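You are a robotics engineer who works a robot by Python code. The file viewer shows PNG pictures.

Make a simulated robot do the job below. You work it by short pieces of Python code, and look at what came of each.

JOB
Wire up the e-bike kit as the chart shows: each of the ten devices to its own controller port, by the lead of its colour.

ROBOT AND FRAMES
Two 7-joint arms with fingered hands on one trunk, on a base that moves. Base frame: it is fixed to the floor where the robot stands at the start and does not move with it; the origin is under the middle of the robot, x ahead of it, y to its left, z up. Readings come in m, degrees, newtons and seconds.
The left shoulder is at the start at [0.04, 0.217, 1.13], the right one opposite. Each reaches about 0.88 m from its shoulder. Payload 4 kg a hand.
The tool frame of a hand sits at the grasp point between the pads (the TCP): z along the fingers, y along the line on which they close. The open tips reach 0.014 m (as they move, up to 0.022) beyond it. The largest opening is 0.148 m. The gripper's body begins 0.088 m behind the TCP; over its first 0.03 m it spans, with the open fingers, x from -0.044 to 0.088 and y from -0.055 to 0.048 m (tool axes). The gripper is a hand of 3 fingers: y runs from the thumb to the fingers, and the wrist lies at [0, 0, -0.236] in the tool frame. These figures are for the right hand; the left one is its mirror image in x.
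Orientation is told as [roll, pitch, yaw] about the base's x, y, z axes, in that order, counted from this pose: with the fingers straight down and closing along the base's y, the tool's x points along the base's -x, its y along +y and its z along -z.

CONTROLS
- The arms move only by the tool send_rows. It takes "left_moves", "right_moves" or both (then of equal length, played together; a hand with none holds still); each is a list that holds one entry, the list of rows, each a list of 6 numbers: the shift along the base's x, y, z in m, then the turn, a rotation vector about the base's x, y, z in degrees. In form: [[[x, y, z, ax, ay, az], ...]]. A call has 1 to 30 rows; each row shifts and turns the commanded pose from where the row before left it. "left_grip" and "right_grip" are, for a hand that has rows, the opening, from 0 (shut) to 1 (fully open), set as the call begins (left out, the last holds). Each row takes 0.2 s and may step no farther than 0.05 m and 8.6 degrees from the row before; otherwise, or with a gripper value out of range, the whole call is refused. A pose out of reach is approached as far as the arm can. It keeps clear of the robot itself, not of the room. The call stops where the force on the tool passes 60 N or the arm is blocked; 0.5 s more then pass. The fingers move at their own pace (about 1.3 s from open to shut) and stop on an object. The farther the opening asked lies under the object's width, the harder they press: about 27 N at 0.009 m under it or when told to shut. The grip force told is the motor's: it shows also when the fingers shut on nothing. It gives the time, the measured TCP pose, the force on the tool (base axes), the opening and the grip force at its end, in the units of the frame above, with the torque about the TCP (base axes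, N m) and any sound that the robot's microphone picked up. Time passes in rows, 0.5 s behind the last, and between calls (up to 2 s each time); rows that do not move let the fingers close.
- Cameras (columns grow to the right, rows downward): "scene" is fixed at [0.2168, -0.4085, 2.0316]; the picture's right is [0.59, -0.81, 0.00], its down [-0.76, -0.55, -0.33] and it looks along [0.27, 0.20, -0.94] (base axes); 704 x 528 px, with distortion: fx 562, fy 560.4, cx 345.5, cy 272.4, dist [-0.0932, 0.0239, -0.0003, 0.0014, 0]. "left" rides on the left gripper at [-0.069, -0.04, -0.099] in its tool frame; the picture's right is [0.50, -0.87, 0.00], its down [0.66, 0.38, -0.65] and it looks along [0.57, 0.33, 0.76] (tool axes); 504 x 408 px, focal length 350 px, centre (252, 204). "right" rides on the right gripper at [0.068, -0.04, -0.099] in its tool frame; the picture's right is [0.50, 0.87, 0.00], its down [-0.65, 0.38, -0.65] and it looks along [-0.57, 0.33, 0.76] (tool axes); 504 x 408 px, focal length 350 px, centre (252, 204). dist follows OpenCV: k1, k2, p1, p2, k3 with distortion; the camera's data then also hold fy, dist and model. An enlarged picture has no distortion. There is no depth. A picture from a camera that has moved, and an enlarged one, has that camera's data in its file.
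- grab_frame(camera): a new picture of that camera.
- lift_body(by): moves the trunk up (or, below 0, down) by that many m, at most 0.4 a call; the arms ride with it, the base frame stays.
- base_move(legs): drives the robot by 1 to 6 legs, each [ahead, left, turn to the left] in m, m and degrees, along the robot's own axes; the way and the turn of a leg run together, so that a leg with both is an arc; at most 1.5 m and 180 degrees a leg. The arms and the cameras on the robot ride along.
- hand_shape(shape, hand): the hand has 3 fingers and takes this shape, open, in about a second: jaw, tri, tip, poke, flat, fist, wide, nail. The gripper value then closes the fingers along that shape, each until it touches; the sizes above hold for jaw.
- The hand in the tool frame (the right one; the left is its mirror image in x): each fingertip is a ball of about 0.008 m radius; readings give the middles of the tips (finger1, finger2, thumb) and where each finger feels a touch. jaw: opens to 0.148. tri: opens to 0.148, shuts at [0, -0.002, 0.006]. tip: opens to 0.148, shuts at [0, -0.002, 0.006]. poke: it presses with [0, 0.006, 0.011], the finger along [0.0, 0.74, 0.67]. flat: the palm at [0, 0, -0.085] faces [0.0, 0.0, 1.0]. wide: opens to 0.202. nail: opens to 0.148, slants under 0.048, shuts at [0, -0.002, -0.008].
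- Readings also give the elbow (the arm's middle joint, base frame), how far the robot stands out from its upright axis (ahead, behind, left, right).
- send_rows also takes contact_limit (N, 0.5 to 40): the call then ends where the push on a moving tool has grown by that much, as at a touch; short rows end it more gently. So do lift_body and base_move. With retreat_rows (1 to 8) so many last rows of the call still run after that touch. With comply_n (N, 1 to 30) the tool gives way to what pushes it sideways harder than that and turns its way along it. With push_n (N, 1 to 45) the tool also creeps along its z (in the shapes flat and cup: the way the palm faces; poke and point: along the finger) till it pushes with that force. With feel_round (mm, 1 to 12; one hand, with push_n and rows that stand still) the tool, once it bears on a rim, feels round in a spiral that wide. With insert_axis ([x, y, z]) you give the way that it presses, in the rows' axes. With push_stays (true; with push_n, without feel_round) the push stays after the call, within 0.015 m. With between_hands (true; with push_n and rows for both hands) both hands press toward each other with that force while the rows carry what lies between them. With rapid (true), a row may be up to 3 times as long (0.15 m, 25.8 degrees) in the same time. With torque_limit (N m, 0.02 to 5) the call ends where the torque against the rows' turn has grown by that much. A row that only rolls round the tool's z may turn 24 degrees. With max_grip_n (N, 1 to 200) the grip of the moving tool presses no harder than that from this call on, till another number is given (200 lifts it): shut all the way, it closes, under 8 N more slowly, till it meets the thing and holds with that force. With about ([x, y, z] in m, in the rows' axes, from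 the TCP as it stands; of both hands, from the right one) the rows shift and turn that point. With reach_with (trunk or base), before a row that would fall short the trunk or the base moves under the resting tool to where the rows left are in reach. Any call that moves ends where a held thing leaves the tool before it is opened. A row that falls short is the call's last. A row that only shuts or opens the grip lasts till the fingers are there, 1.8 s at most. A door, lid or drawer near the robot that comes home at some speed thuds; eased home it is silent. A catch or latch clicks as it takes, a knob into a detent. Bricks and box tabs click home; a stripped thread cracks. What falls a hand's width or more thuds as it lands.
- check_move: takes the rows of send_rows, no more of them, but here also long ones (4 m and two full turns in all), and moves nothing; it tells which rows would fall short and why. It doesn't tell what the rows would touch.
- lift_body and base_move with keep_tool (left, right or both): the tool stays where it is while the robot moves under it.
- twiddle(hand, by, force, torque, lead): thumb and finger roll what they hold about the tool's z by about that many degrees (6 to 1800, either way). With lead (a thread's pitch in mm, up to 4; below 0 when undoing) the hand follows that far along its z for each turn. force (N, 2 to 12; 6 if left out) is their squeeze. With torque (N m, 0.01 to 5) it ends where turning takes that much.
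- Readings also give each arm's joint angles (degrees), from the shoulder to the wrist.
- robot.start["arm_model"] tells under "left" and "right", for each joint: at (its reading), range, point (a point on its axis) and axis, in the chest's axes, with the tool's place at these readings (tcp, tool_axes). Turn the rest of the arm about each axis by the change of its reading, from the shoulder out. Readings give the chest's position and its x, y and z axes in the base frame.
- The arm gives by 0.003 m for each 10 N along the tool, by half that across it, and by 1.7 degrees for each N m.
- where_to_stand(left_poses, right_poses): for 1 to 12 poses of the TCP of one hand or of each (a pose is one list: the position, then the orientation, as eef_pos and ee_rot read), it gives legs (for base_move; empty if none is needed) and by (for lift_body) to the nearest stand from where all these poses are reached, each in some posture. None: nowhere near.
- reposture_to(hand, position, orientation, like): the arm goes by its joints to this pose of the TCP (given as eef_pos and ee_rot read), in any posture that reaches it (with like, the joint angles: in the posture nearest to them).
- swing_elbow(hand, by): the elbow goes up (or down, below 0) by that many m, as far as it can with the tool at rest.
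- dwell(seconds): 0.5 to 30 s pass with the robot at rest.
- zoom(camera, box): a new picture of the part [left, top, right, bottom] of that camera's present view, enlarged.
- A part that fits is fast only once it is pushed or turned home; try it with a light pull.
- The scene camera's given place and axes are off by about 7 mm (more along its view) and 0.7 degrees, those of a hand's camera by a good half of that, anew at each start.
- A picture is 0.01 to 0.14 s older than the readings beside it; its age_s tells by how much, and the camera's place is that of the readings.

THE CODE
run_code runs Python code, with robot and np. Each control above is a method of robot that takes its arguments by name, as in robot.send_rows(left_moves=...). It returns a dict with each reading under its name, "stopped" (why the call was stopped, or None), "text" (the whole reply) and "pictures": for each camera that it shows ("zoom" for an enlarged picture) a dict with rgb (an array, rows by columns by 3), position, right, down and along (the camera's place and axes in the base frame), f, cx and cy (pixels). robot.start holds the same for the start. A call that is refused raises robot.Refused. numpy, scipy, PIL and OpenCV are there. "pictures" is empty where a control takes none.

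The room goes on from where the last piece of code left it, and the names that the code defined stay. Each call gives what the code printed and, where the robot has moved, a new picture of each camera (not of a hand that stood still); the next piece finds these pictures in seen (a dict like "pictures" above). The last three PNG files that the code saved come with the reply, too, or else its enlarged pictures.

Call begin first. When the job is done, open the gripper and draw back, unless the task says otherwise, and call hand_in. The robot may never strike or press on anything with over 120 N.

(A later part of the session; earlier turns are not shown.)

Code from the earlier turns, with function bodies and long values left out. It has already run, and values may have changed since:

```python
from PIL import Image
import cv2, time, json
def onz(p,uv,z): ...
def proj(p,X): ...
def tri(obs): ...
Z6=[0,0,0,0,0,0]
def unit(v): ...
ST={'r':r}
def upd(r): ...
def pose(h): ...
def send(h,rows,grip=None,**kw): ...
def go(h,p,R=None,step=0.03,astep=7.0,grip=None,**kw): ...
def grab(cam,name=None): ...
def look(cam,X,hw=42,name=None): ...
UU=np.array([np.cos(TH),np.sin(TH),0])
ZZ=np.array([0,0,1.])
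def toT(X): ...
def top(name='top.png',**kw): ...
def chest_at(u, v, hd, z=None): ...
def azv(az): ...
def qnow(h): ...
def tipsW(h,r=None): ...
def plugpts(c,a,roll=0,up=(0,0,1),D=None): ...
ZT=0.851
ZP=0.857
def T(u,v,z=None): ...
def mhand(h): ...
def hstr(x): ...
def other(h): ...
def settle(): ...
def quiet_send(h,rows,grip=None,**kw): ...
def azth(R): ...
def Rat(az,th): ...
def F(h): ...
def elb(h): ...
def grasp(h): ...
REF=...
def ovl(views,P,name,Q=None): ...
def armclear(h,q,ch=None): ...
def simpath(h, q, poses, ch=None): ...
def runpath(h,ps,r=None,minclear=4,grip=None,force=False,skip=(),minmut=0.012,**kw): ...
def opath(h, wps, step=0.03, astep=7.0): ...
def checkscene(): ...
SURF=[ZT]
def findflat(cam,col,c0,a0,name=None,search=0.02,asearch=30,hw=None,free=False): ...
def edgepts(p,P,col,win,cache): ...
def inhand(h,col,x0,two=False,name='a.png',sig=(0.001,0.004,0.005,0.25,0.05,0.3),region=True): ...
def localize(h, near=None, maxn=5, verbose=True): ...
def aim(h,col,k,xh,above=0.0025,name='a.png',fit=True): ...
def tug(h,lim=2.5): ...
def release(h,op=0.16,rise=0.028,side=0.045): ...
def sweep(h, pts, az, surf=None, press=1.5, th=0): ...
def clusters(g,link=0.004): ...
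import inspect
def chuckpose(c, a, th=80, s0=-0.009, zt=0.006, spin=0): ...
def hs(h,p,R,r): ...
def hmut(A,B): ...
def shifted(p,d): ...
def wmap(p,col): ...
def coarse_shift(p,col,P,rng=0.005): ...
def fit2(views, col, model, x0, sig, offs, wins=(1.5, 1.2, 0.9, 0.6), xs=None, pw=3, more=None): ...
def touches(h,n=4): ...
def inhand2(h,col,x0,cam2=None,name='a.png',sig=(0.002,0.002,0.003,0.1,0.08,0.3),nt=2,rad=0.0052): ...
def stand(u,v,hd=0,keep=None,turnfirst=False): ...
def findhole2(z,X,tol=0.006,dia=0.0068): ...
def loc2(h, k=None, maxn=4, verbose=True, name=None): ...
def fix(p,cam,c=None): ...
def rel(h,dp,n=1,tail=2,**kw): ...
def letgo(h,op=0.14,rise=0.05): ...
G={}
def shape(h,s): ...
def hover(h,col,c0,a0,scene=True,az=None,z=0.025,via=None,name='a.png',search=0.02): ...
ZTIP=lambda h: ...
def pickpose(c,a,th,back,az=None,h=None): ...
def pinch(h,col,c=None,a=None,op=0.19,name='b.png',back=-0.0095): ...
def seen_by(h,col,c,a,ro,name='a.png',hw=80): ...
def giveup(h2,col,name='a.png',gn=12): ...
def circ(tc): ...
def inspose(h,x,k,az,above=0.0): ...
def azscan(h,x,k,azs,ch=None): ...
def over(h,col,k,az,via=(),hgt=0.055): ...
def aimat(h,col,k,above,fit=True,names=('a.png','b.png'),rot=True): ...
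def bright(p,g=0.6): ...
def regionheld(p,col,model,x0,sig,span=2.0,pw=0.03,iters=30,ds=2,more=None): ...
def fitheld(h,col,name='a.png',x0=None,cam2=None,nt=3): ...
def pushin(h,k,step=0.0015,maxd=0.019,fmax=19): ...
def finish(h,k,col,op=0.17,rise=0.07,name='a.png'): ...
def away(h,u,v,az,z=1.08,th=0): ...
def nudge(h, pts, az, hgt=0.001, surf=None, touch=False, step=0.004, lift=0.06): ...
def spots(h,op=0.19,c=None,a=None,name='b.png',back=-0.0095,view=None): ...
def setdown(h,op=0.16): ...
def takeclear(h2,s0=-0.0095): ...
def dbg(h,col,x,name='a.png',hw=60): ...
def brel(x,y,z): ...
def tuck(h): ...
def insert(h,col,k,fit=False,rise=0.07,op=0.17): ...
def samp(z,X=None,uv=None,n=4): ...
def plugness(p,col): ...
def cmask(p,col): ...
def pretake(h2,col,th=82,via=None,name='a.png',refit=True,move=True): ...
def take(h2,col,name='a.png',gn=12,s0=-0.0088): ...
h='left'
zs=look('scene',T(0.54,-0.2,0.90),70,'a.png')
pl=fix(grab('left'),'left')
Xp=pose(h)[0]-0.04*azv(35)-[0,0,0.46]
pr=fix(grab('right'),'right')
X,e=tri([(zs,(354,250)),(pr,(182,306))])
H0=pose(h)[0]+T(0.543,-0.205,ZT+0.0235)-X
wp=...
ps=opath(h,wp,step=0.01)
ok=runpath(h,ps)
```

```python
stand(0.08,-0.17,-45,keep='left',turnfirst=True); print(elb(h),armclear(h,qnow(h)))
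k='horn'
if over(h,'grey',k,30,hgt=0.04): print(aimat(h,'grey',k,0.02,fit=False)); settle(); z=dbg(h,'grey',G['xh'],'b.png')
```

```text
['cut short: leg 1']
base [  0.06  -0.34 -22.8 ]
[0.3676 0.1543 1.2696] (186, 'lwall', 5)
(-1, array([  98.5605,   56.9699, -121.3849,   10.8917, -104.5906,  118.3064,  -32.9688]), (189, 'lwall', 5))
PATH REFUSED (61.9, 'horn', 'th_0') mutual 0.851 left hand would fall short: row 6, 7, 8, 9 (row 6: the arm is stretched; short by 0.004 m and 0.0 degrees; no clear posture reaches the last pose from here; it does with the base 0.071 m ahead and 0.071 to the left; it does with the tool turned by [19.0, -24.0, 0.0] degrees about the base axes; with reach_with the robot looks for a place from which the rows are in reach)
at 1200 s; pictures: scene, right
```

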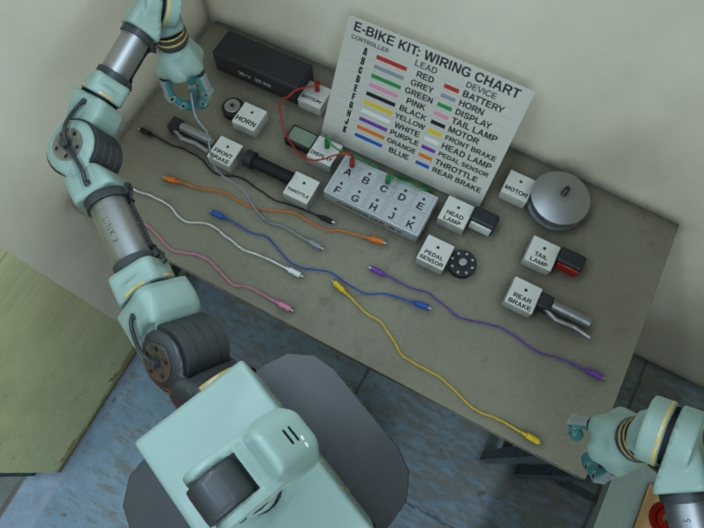

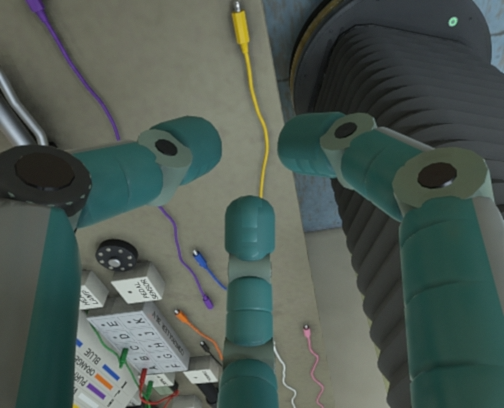

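```python
stand(0.08,-0.22,-23,keep='left'); print(elb(h),armclear(h,qnow(h)),qnow(h).round(0))
stand(0.08,-0.22,-42,keep='left'); print(elb(h),armclear(h,qnow(h)))
stand(0.085,-0.14,-42,keep='left'); print(elb(h),armclear(h,qnow(h)),qnow(h).round(0))
if over(h,'grey',k,30,hgt=0.04): print(aimat(h,'grey',k,0.02,fit=False)); settle(); z=dbg(h,'grey',G['xh'],'b.png')
```

```text
base [  0.082  -0.221 -22.6  ]
[0.3861 0.2786 1.2666] (74, 'lwall', 2) [ 128.   86. -113.   91. -133.  137.   13.]
base [  0.083  -0.22  -41.3  ]
[0.3881 0.2512 1.2249] (97, 'lwall', 2)
base [  0.082  -0.139 -41.8  ]
[0.4296 0.3152 1.2114] (35, 'lwall', 2) [ 111.  109.  -83.  108. -157.  165.    3.]
(np.float64(6.7), array([  61.2853,   90.2524,  -70.5878,   71.3607, -113.3605,  102.6441,   19.9273]), (41, 'lwall', 2))
arm (99, 'lwall', 2) [ 105.   91. -112.   72. -116.  105.   19.]
loc [ 0.3 -1.6  0.5] [('horn', [0.3, -1.8], 6.7, 60), ('front', [-0.3, -1.5], 6.8, 60)]
tip-hole [-1.5 -1.3 41.1] lean [-0.   0.2]
True
at 1219 s; pictures: scene, right, left, a.png, b.png
```

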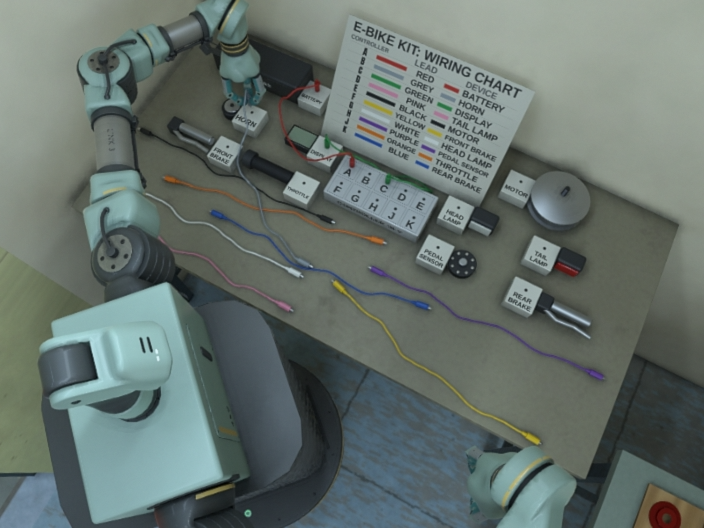

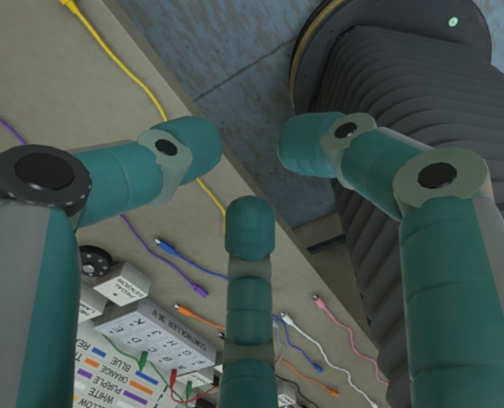

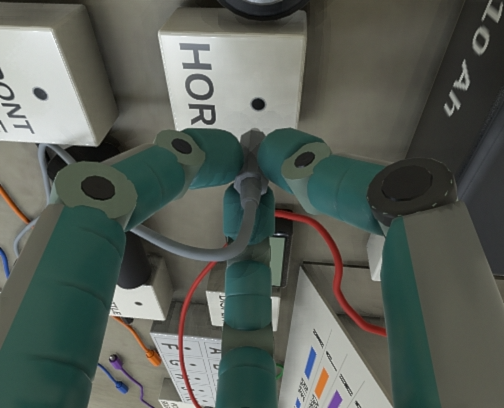

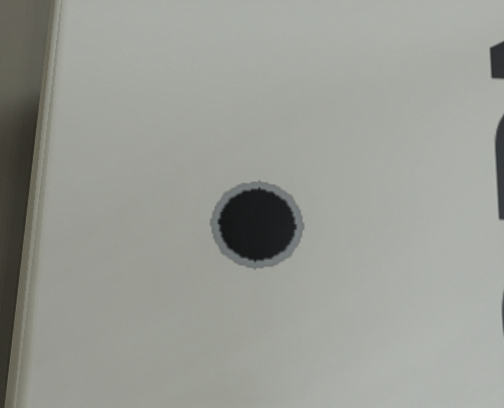

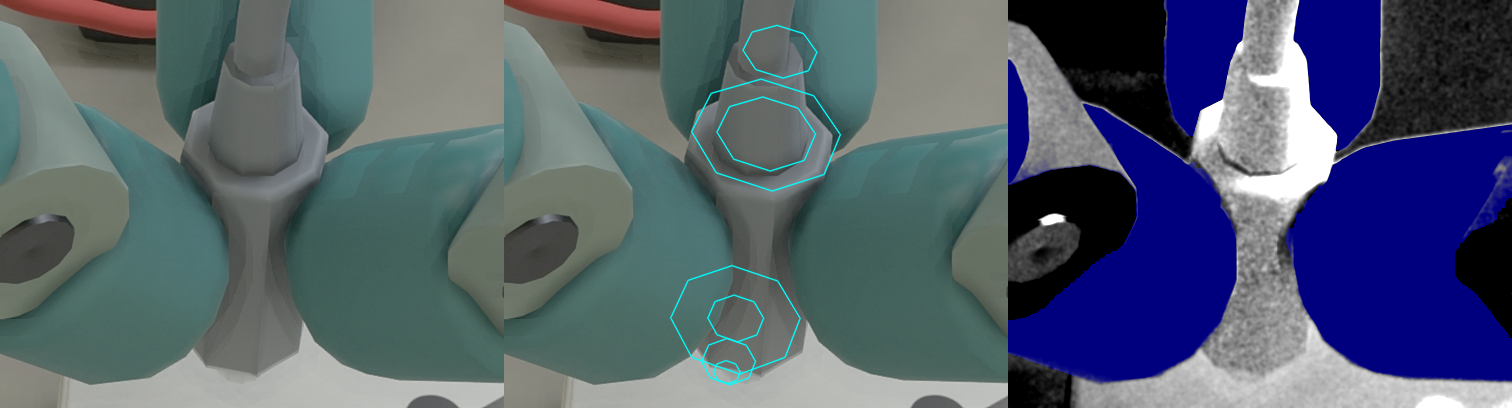

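```python
PLM={'box':False}
_plugness1=plugness
def plugness(p,col):
    if col in REF or not PLM['box'] or p['rgb'].shape[1]!=504: return _plugness1(p,col)
    im=cv2.GaussianBlur(p['rgb'].astype(np.float32),(0,0),1.2)+3; r=np.log(im[...,0]/im[...,1]); b=np.log(im[...,2]/im[...,1]); V=im[...,1]
    nf=np.clip((r+0.38)/0.15,0,1)*np.clip((0.16-r)/0.08,0,1); vb=np.percentile(V[:70,150:350],85); low=(np.arange(408)<190)[:,None]
    if col=='grey': return nf*np.clip((b+0.14)/0.05,0,1)*np.where(low,np.clip((0.85*vb-V)/(0.25*vb),0,1),1)
    if col=='black': return np.clip((r+0.36)/0.16,0,1)*np.clip((0.3-r)/0.1,0,1)*np.where(low,np.clip((0.7*vb-V)/(0.3*vb),0,1),np.clip((0.55*vb-V)/(0.15*vb),0,1))
    return _plugness1(p,col)
PLM['box']=True
G['xh']=fitheld(h,'grey',None,x0=G['xh']); z=dbg(h,'grey',G['xh'],'b.png')
```

```text
c(mm) [ 0.  -1.2 14.9] th 86.5 side -1.9 roll -3 tip [-0.7 -2.6 38.3] err 0.05 [28] good 57 off2 [] grip at -8.8
at 1220 s; pictures: scene, b.png
```

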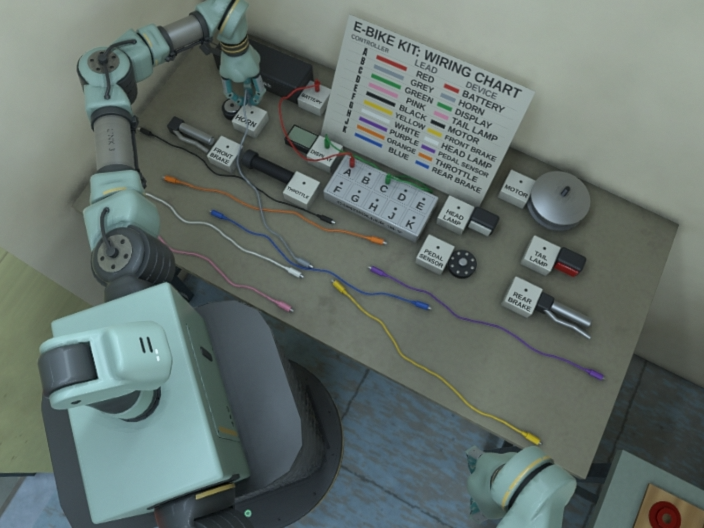

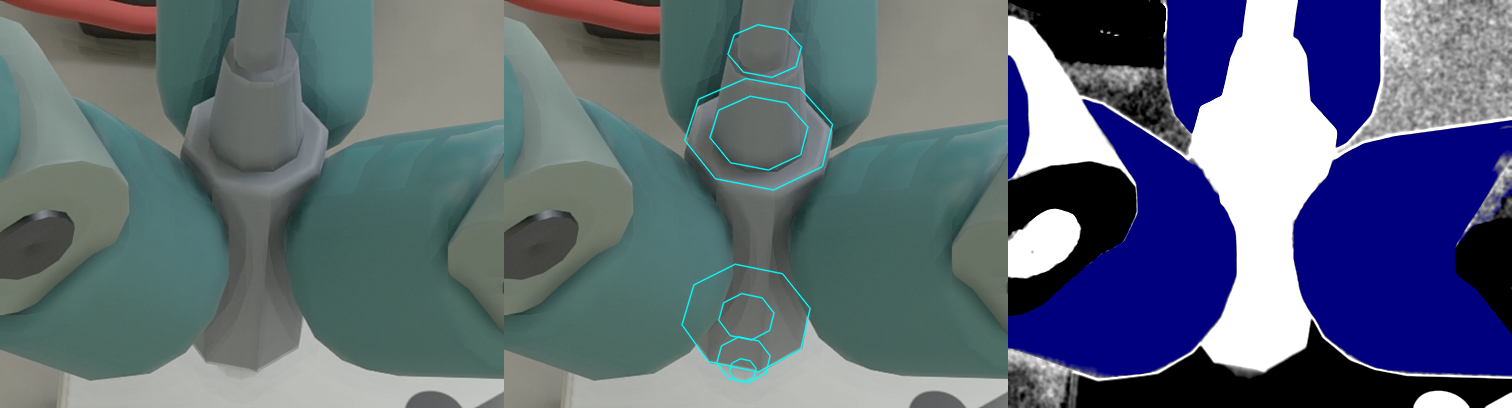

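```python
PLM['box']=False
print(insert(h,'grey',k))
```

```text
loc [ 0.2 -0.3  0.4] [('horn', [0.2, -0.5], 6.6, 60), ('front', [-0.3, 0.1], 6.8, 60)]
tip-hole [ 0.5 -1.  20.2] lean [-3.5 -0.6]
1.5:-0.2(0.4,-0.4) 0.0:-0.0(0.2,-0.2) -1.5:-0.8(-0.2,-0.1) -3.0:-0.0(-0.0,-0.6) -4.2:0.9(-0.1,-0.3) -5.2:2.8(-0.6,-0.9) -6.2:4.3(0.1,-0.2) -7.4:5.4(0.1,0.1) -8.4:7.1(-0.0,-0.4) -9.6:8.0(-0.6,-0.4) -10.6:9.6(-0.4,-0.2) -11.5:11.7(-0.2,0.4) -13.7:9.2(0.1,0.2) SNAP
pull -2.5 N after 4 mm []
let go None [] [-0.2 -0.5 -0.5]
True
at 1242 s; pictures: scene, left, a.png
```

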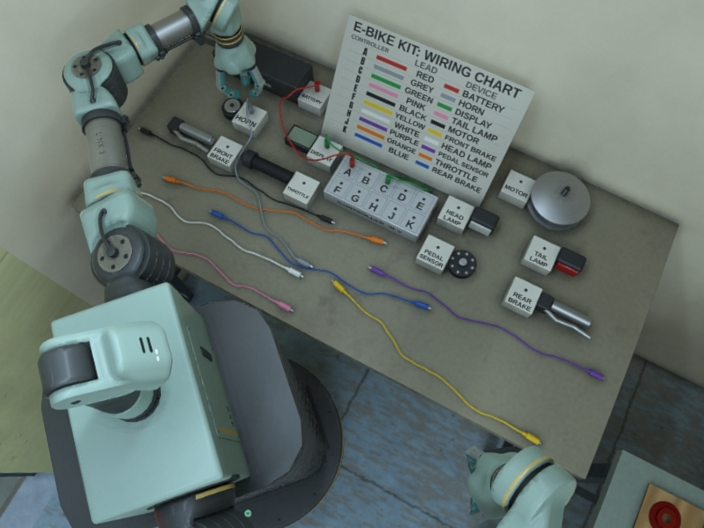

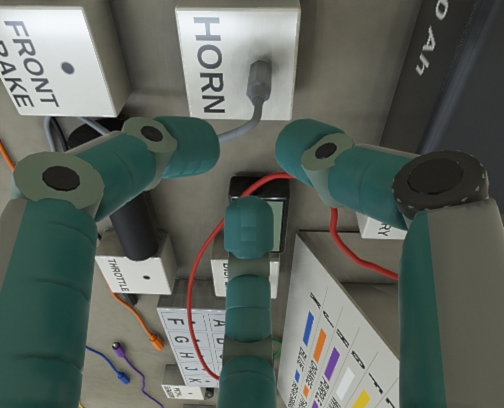

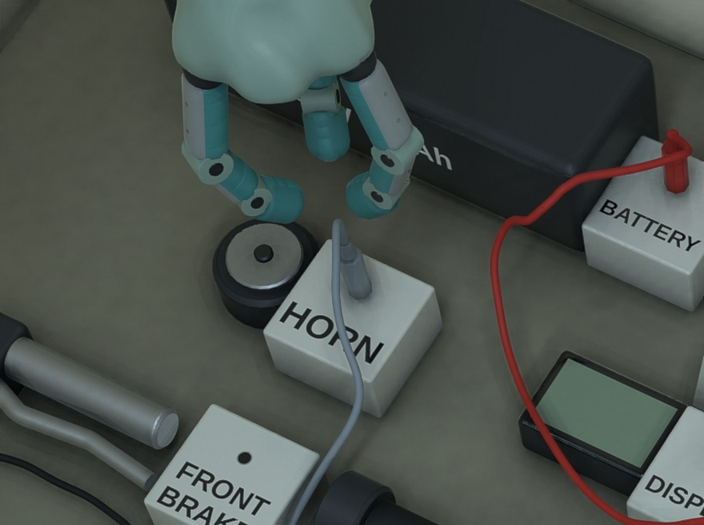

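```python
print(away('left',0.72,0.10,10)); print(elb(h))
stand(0.06,-0.30,-42); print(elb(h),toT(pose(h)[0]))
print(away('left',0.55,0.02,-40,z=1.10))
stand(0.06,-0.30,0,keep='left'); print(elb(h),toT(pose('right')[0]))
top('top.png'); look('scene',T(0.49,-0.13),58,'a.png');
```

```text
True
[0.5022 0.2658 1.2419]
base [  0.062  -0.297 -41.2  ]
[0.4782 0.1104 1.2442] [ 0.6967 -0.0548  1.0817]
True
base [ 0.055 -0.305  0.3  ]
[0.3334 0.1907 1.2576] [ 0.4995 -0.5708  1.1282]
at 1257 s; pictures: scene, right, left, top.png, a.png
```

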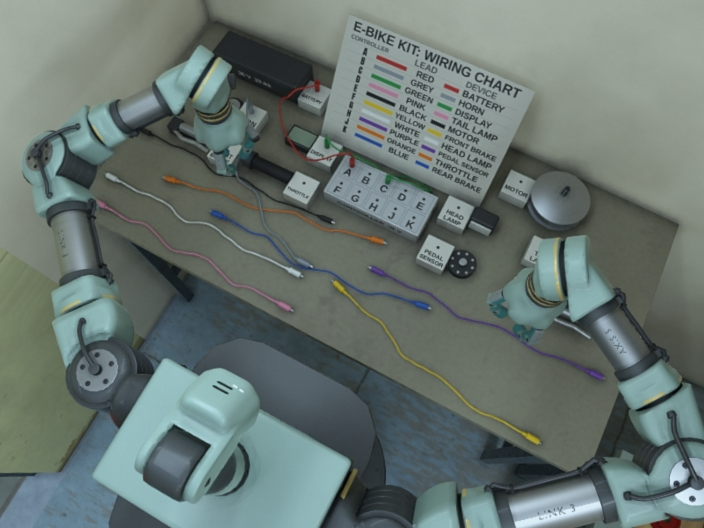

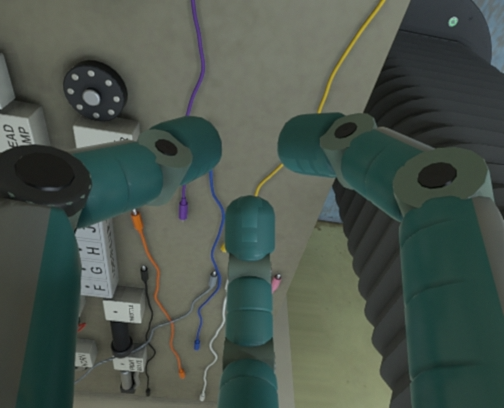

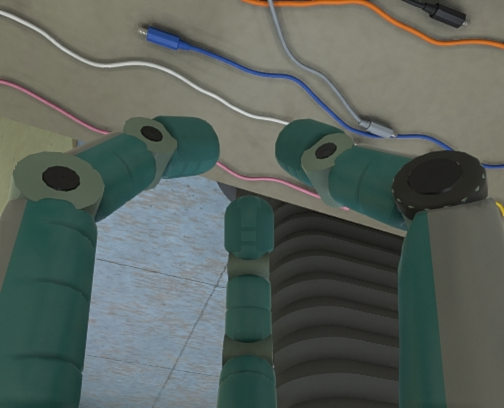

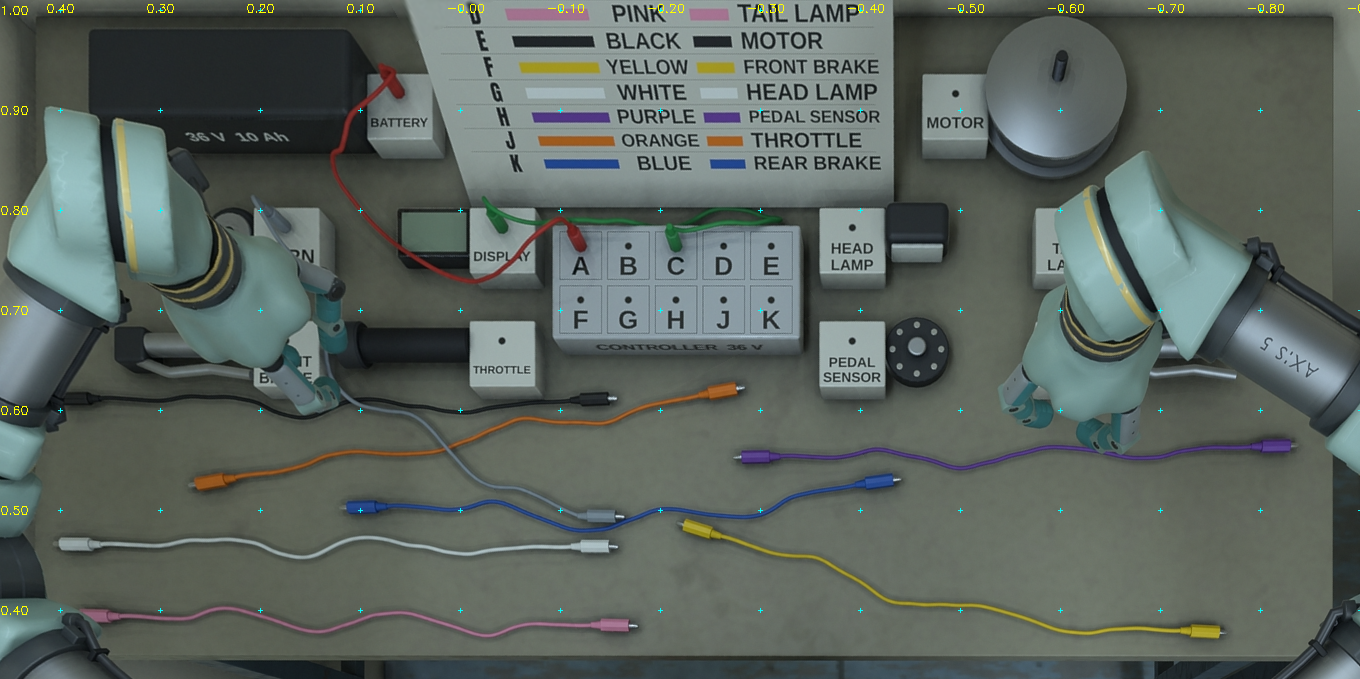

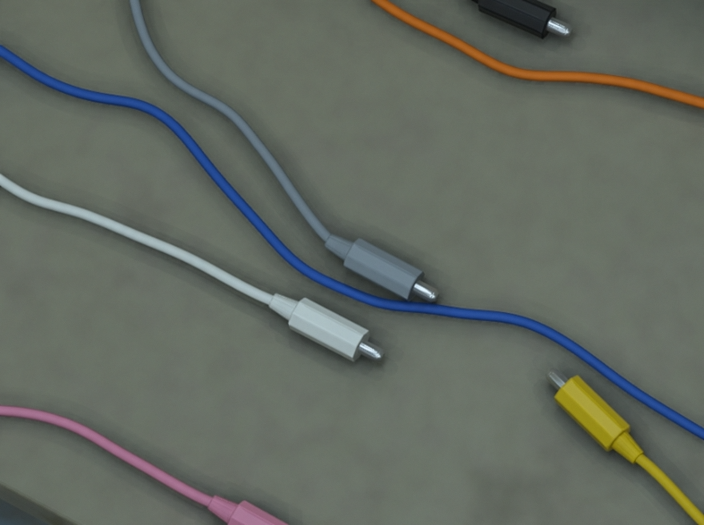

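```python
def fpush(h,pts,az,faz,hgt=0.0055,op=0.23,lift=0.03,via=None):
    # the finger at azimuth faz follows the points, hgt over the table
    r_=0.008+0.074*op; R=Rat(az,0); P=[T(u,v,SURF[0]+0.008+hgt+ZTIP(h))-azv(faz)*r_ for u,v in pts]
    quiet_send(h,[Z6]*4,grip=op); p0=pose(h)[0]
    if not runpath(h,opath(h,(via or [])+[(np.r_[P[0][:2],max(P[0][2]+0.06,min(p0[2],1.0))],az,0),(P[0]+[0,0,0.018],az,0)]),minclear=0): return False
    r=go(h,P[0],R,step=0.003,contact_limit=2); settle(); print('tips z',((tipsW(h)[:,2]-SURF[0])*1000).round(1),bool(r['stopped']))
    if r['stopped']: rel(h,[0,0,0.002])
    for a_,b_ in zip(P[:-1],P[1:]):
        n=int(np.ceil(np.linalg.norm(b_-a_)/0.005)); r=send(h,[[float(v) for v in np.r_[(b_-a_)/n,0,0,0]]]*n,contact_limit=3)
        if r['stopped']: break
    d=-unit(P[-1]-P[-2])*0.003
    quiet_send(h,[[float(d[0]),float(d[1]),0.003,0,0,0]]+[[0,0,lift/3,0,0,0]]*3); settle(); return True
h='right'; G['h1']=h
c,a,*_=findflat('scene','grey',T(0.493,-0.14),azv(-92),None); u,v,_=toT(c)
fpush(h,[(u-0.0145,v+0.003),(u+0.037,v+0.003)],-60,180,via=[(T(0.50,-0.35,1.05),-50,0)])
quiet_send(h,[Z6]*3,grip=0.3)
G['c'],G['a'],*_=findflat(h,'grey',T(u+0.048,v),a,'a.png',search=0.02,asearch=40)
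```

```text
grey score 29/30 T [ 0.4918 -0.1432] ang -90.7 pitch 0.0 roll -6 err 0.12 [52] moved [-0.7 -3.4]
tips z [13.3 13.5 15.1] False
STOPPED stopped in row 5 (right hand): the force on the tool changed by as much as was asked; the commanded pose now lies on the row's line, as far along as the tool got
grey score 7/30 T [ 0.5174 -0.1573] ang -42.0 pitch -0.0 roll -1 err 0.15 [9] moved [-20.2 -17.1]
at 1271 s; pictures: scene, right, a.png
```

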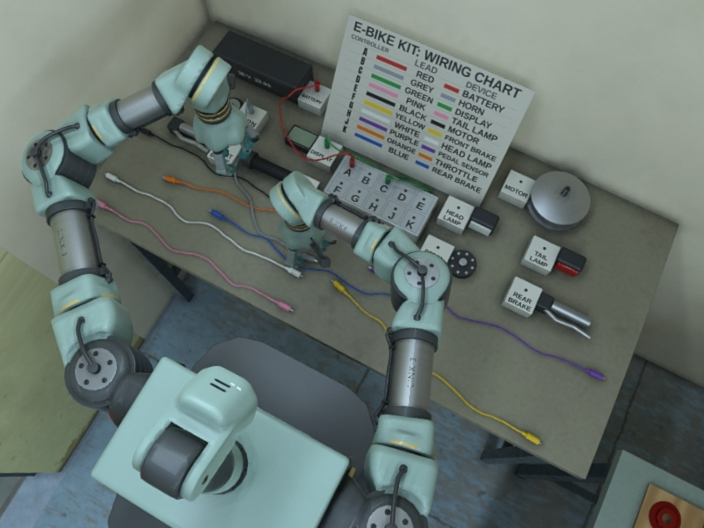

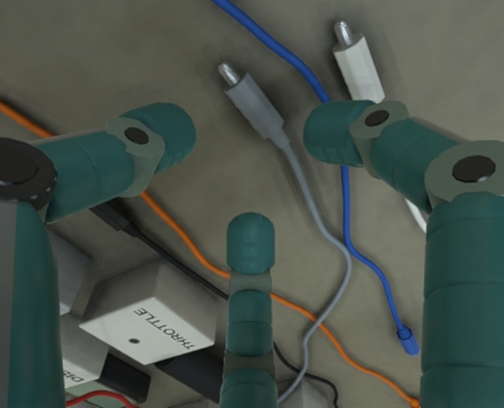

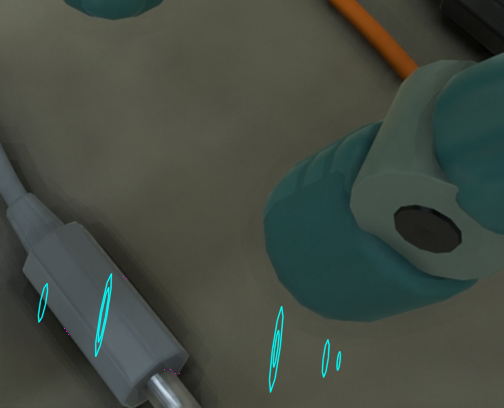

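```python
pr=fix(grab(h),h); c=onz(pr,(255,108),ZP); a=unit(onz(pr,(228,72),ZP)-c)
G['c'],G['a'],*_=findflat(h,'grey',c,a,'a.png',search=0.008,asearch=16); spots(h,0.16,back=-0.008)
```

```text
grey score 30/30 T [ 0.5071 -0.1476] ang -84.0 pitch 0.0 roll 7 err 0.07 [150] moved [-0.5 -1.1]
at 1271 s; pictures: a.png, b.png
```

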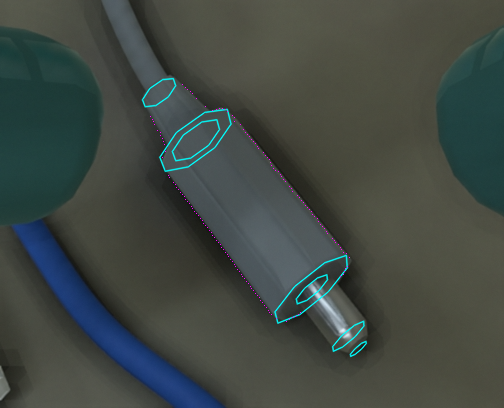

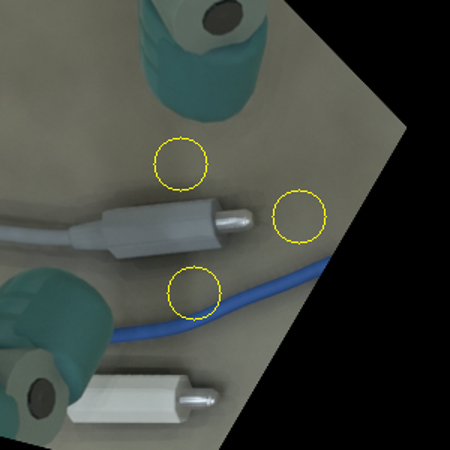

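```python
res_=hover(h,'grey',G['c'],G['a'],scene=False,az=-85,name=None)
ok=pinch(h,'grey',c=G['c']+UU*0.001,op=0.16,back=-0.008); print(ok)
if ok:
    ps=opath(h,[(pose(h)[0]+[0,0,0.035],-85,0),(T(0.53,-0.18,0.93),-105,-20)],step=0.012,astep=4)
    print(simpath(h,qnow(h),ps)); ok=runpath(h,ps); print(ok,F(h).round(1),qnow(h).round(0)); grasp(h)
    print(pretake('left','grey',via=[(T(0.56,0.0,1.05),-100,35)]))
```

```text
grey score 29/30 T [ 0.507  -0.1477] ang -84.0 pitch 0.0 roll -12 err 0.04 [132] moved [-0.  -0.1]
q [  77.   -8.  -96.   74. -132.   99.  138.]
down True tips z [7.9 9.1 8.9] [[0.0153, 0.0097, 0.0149], [-0.0153, 0.012, 0.0159], None]
shut [] tips z [7.  8.1 7.9]
gap 0.0122 gf 5.4 tips [[11.9, 5.2, 6.9], [-12.1, 5.9, 5.8], [0.2, -13.6, 6.0]] touch [[5.5, 5.5, 7.8], [-6.1, 6.1, 6.5], [0.0, -8.0, 7.4]]
[]
c(mm) [ 0.  14.   7.8] th 8.3 side -0.3 roll -22 err 0.04 [65] good 74
gap 0.012 gf 3.1 tips [[11.9, 5.2, 6.9], [-12.1, 5.5, 5.1], [0.2, -11.9, 4.9]] touch [[6.3, 6.2, 8.1], [-6.3, 5.7, 6.7], [0.3, -7.5, 10.3]]
True
(np.float64(13.7), array([  67.5906,    6.6414,  -78.2074,   92.1659, -143.0876,   94.7477,  158.341 ]), (190, 'table', 2))
True [-0.  -0.  -0.1] [  70.    7.  -82.   93. -139.   90.  162.]
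gap 0.0115 gf 3.6 tips [[12.2, 5.1, 6.7], [-12.0, 4.7, 4.9], [0.3, -11.2, 4.8]] touch [[6.4, 6.6, 7.5], [-6.8, 5.8, 7.8], [-0.8, -7.8, 10.1]]
c(mm) [ 0.3 14.5  8.7] th 3.7 side -1.2 roll -27 err 0.06 [44] good 49
(np.float64(23.1), array([  89.9332,   44.8989, -123.9441,   78.7872,  -32.6653,   69.926 , -131.6443]), (127, 'lwall', 2))
seen by left shift (axial,side,up) [ 0.4  1.  -0.7] turn [-1.6  0.9] err 0.13 [32] good 34
clearances [10.9, 8.1, 7.9, 5.5] (np.float64(3.2), 'f1_0.5', 'th_0') (np.float64(1.2), 'f1_0', 'f1_0')
arm (143, 'thr_g', 5) [  52.   45.  -53.   81.  -90.   97. -110.]
True
at 1295 s; pictures: scene, right, left, b.png, a.png
```

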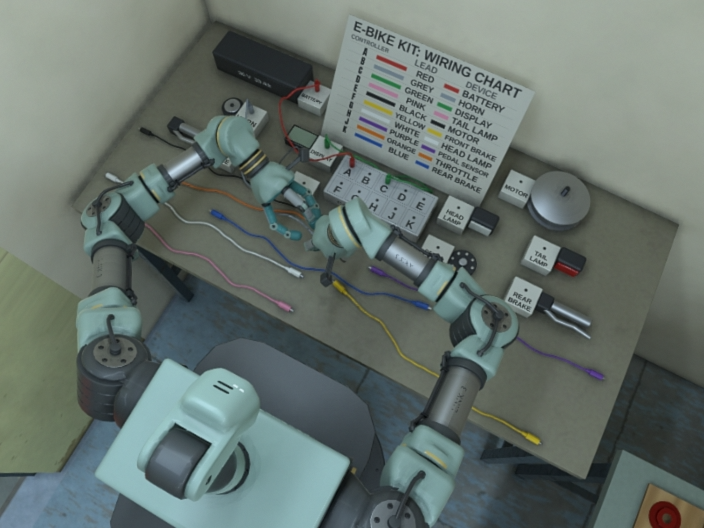

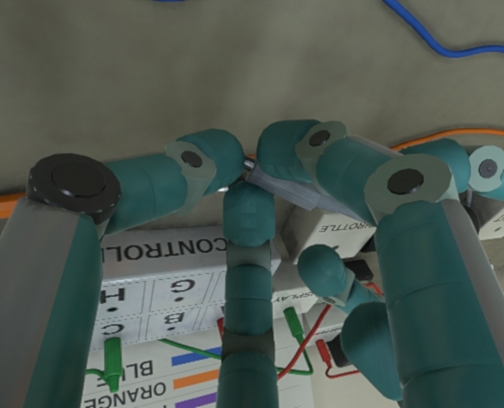

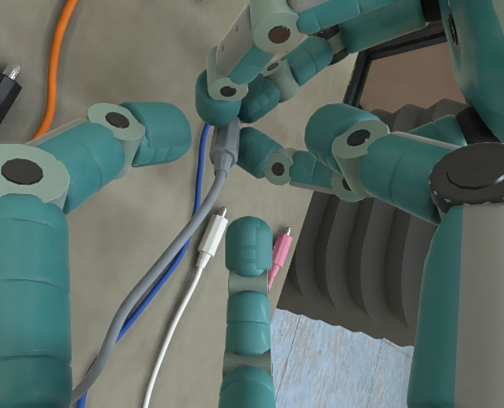

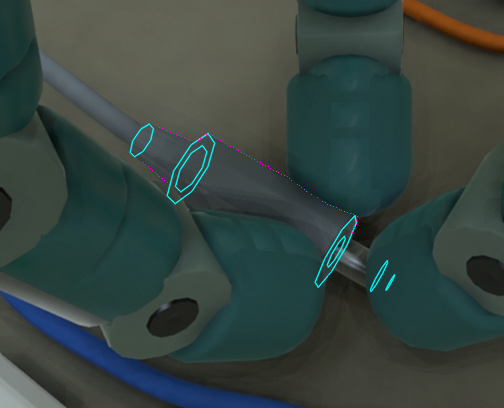

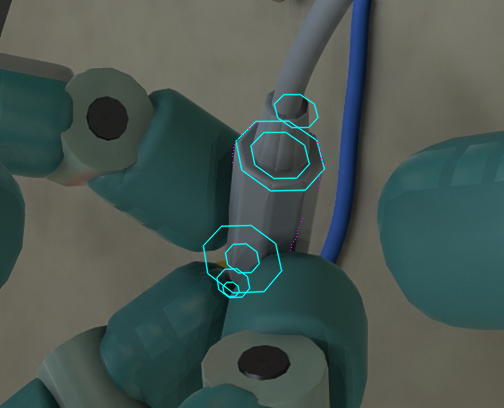

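```python
def joint(h2,col,name='a.png',ths=(2,7,12,17)):
    h1=other(h2); settle(); m=mhand(h1); x0=np.array(G['x1']); c=m(x0)[0]; views=[look(h1,c,95),look(h2,c,80)]; best=None
    for th in ths:
        xs=x0.copy(); d=np.radians(th)-x0[3]; xs[3]+=d; xs[2]-=0.009*np.sin(d)*0  # the pinch point stays
        xs[2]=ZTIP(h1)+0.0025-0.009*np.sin(xs[3])*0.0
        d0=coarse_shift(views[1],col,plugpts(*m(xs)),0.004)
        o=fit2(views,col,m,x0,(0.001,0.003,0.003,0.2,0.06,0.4),[None,d0],wins=(1.5,1.0,0.8,0.6),xs=xs); sc=ST['good']
        if best is None or sc>best[0]: best=(sc,o)
    x,e,n,Q,vv,off=best[1]; G['x1']=x; c,a,ro=m(x)[:3]; G['c2'],G['a2'],G['ro2']=c+off,a,ro; ST['good']=best[0]
    print('joint',hstr(x),'err',round(e,2),n,'good',best[0],'off',np.round(off*1000,1))
    if name: ovl([bright(v_,0.75) for v_ in vv],plugpts(*m(x)),name,Q)
joint('left','grey')
```

```text
joint c(mm) [-0.1 14.5 10.1] th 8.1 side -5.3 roll -23 err 0.1 [55, 43] good 134 off [ 1.5 -0.6 -1.1]
at 1295 s; pictures: scene, a.png
```

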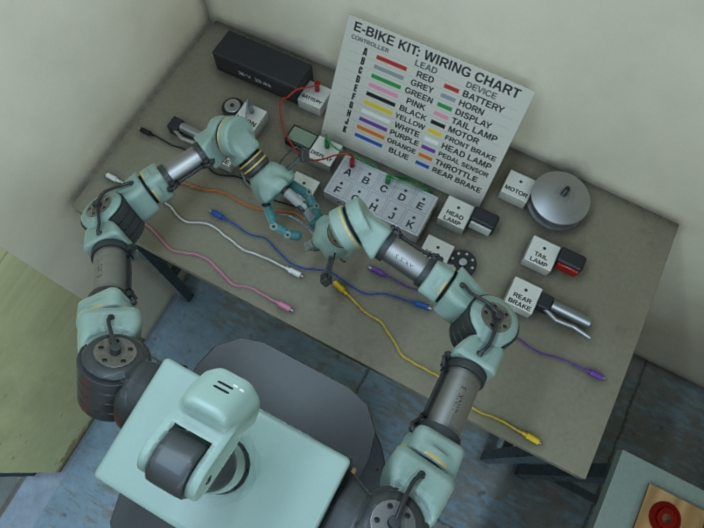

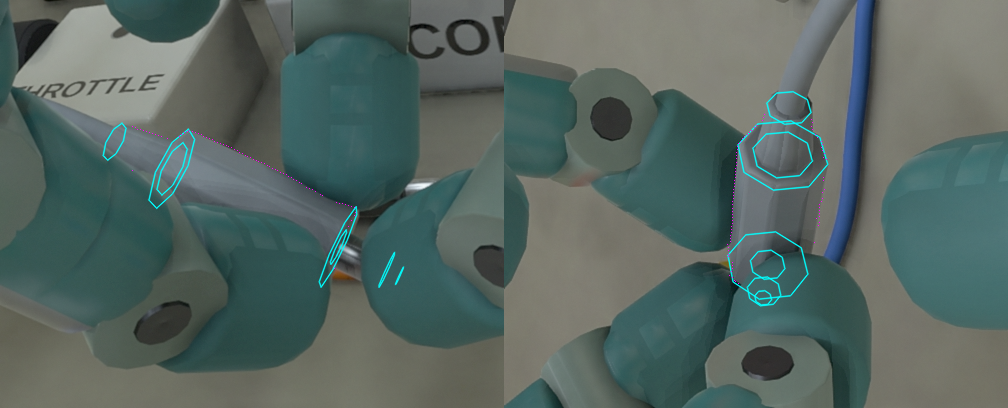

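```python
ok=take('left','grey',name=None); print(ok)
if ok:
    h='left'
    ps=opath(h,[(T(0.54,-0.14,0.99),-105,40),(T(0.60,-0.12,1.09),-105,5)],step=0.02,astep=5)
    ok=runpath('right',opath('right',[(T(0.50,-0.40,1.06),-90,-10)])); tuck('right')
    print(simpath(h,qnow(h),ps)); ok=runpath(h,ps); print(ok,qnow(h).round(0)); grasp(h)
    stand(0.085,-0.26,-42,keep='left')
    azscan(h,G['xh'],'B',(-120,-60))
```

```text
STOPPED stopped in row 8 (right hand): the held thing left the tool; the commanded pose is now the measured one
False
at 1298 s; pictures: scene, right, left
```

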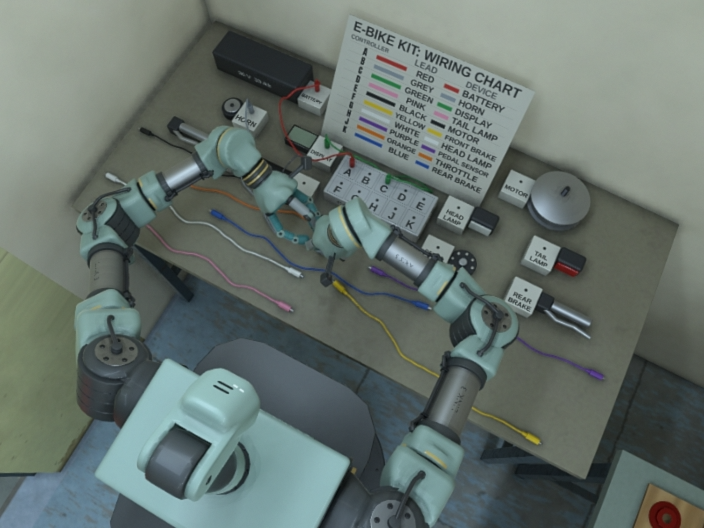

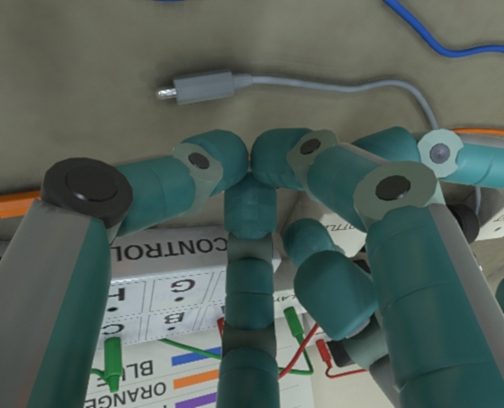

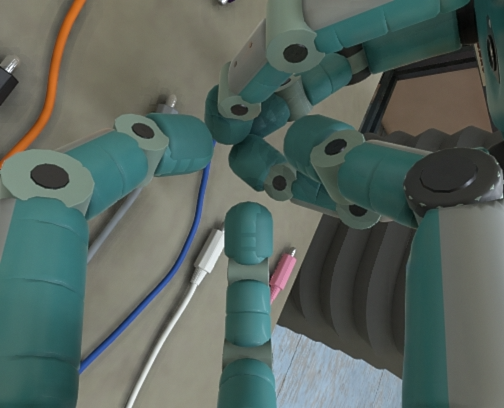

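```python
MIS=['grey 2nd plug slipped from tri pinch, fell 7 cm on table']
p,R=pose('left'); go('left',p-R[:,2]*0.03+[0,0,0.01],step=0.01)
print(runpath('left',opath('left',[(T(0.56,0.0,1.05),-100,35)])))
h='right'; print(runpath(h,opath(h,[(T(0.53,-0.19,1.0),-100,0)]))); shape(h,'nail'); quiet_send(h,[Z6]*6,grip=0.28); settle()
pr=fix(grab(h),h); Image.fromarray(pr['rgb']).save('b.png')
c,a,*_=findflat(h,'grey',T(0.535,-0.185),azv(-100),'a.png',search=0.025,asearch=40)
```

```text
True
True
grey score 30/30 T [ 0.5372 -0.1798] ang -74.2 pitch 0.0 roll 12 err 0.08 [127] moved [1.5 5.4]
at 1309 s; pictures: scene, right, left, b.png, a.png
```

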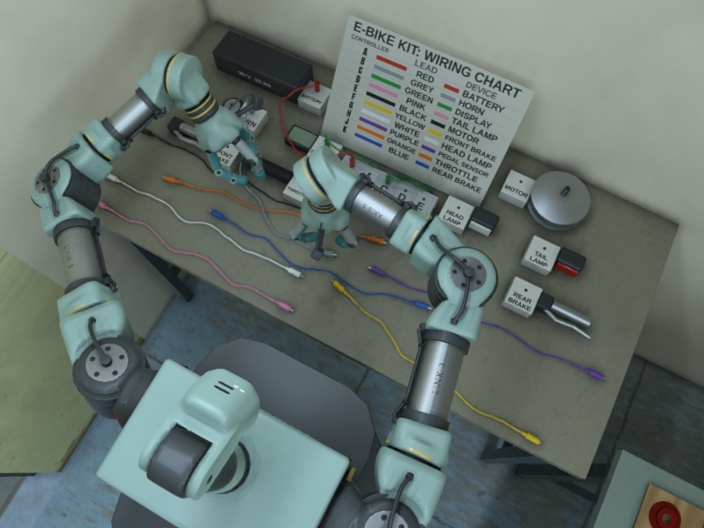

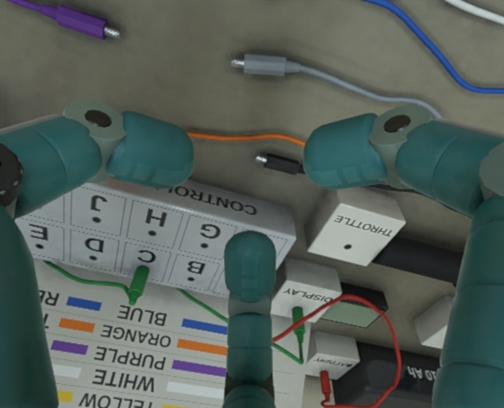

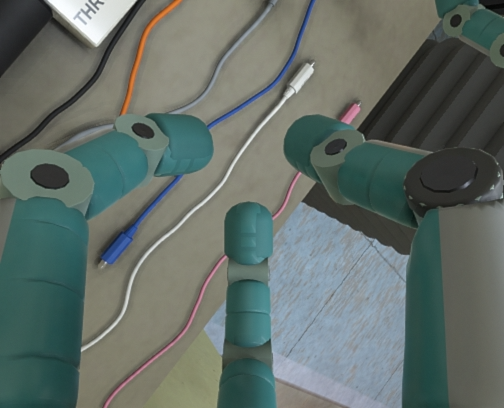

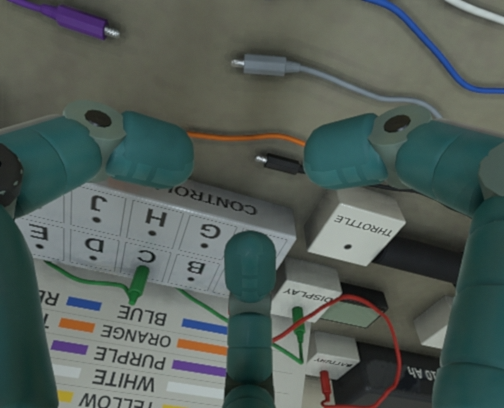

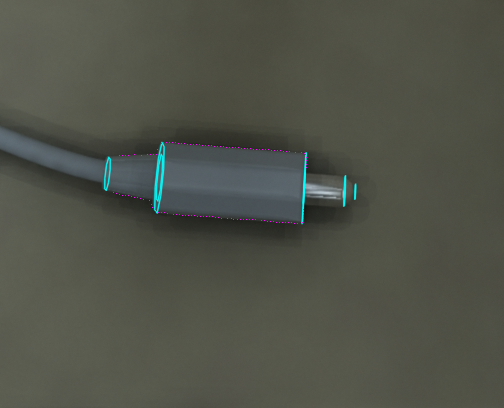

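```python
def pretake(h2,col,th=82,via=None,name='a.png',move=True):
    h1=other(h2); G['th']=th
    cw,aw=mhand(h1)(G['x1'])[:2]; p2,R2=chuckpose(cw,aw,th,-0.0095); upv=unit(ZZ-aw*(ZZ@aw)); az2,t2=azth(R2); az2=(az2+180)%360-180
    if abs(ST['r'][h2+'_finger_gap']-0.046)>0.004: quiet_send(h2,[Z6]*5,grip=0.32)
    if move:
        ps=opath(h2,(via or [])+[(p2-aw*0.08+upv*0.05,az2,t2),(p2-aw*0.028+upv*0.016,az2,t2)],step=0.025)
        print(simpath(h2,qnow(h2),ps))
        if not runpath(h2,ps,r=0.032,minmut=0.002): return False
    t0=np.degrees(G['x1'][3]); joint(h2,col,name,ths=(t0-2,t0+3,t0+8)); takeclear(h2,-0.0092); print('arm',armclear(h2,qnow(h2)),qnow(h2).round(0)); return True
exec(inspect.getsource(joint).replace("xs[2]=ZTIP(h1)+0.0025-0.009*np.sin(xs[3])*0.0","xs[2]=x0[2]"))
def present(h,u,v,az,z=0.915,th=-20,via=()):
    p,R=pose(h); a0=azth(R)[0]; a0+=360*np.round((az-a0)/360) if abs(az-a0)>200 else 0
    ps=opath(h,[(p+[0,0,0.03],a0,0)]+list(via)+[(T(u,v,z),az,th)],step=0.012,astep=4)
    print(simpath(h,qnow(h),ps)); ok=runpath(h,ps); print('present',ok,F(h).round(1),qnow(h).round(0),armclear(h,qnow(h))); grasp(h); return ok
hover(h,'grey',c,a,scene=False,az=-80,name=None)
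ok=pinch(h,'grey',op=0.19,back=-0.0085); print(ok)
if ok and present(h,0.53,-0.19,-100): print(pretake('left','grey'))
```

```text
grey score 29/30 T [ 0.5373 -0.1814] ang -74.5 pitch -0.0 roll -1 err 0.04 [120] moved [ 0.3 -1.5]
q [  79.   -4.  -97.   72. -128.   97.  123.]
down False tips z [7.9 7.3 7. ] None
shut [] tips z [6.3 6.4 7.5]
gap 0.0116 gf 5.3 tips [[13.0, 7.3, -7.6], [-12.2, 6.0, -7.6], [0.3, -12.5, -8.9]] touch [[8.3, 5.6, -6.6], [-5.6, 6.4, -6.7], [1.6, -6.4, -7.5]]
[]
c(mm) [-0.1 14.9 -7.1] th 0.4 side 0.9 roll 1 err 0.08 [77] good 96
gap 0.0114 gf 5.0 tips [[13.0, 7.3, -7.6], [-12.2, 6.0, -7.6], [0.3, -12.5, -8.9]] touch [[6.3, 6.3, -7.2], [-6.2, 6.3, -6.6], [0.8, -6.8, -7.3]]
True
(np.float64(15.8), array([  71.6476,    8.9177,  -83.1424,   92.3458, -134.6802,   88.399 ,  156.1971]), (179, 'ctrl', 5))
present True [-0.1 -0.2 -0.3] [  72.    9.  -83.   93. -136.   90.  156.] (196, 'table', 2)
gap 0.011 gf 4.9 tips [[11.9, 7.8, -8.0], [-11.3, 6.1, -7.6], [0.3, -12.5, -8.9]] touch [[7.0, 6.6, -6.3], [-6.8, 6.1, -7.1], [0.7, -6.8, -7.5]]
(np.float64(50.9), array([  74.8581,   50.4193,  -96.1437,   82.7004,  -50.5804,   72.4537, -117.2173]), (127, 'thr_g', 5))
joint c(mm) [-0.2 15.4 -6.8] th -2.9 side 1.0 roll 32 err 0.09 [80, 49] good 164 off [ 0.7 -1.6  0.4]
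clearances [8.3, 4.1, 3.5, 3.4] (np.float64(2.0), 'f2_0.5', 'f2_0') (np.float64(0.7), 'f2_0', 'f2_0')
arm (131, 'thr_g', 5) [  49.   46.  -52.   84.  -85.   92. -107.]
True
at 1330 s; pictures: scene, right, left, b.png, a.png
```

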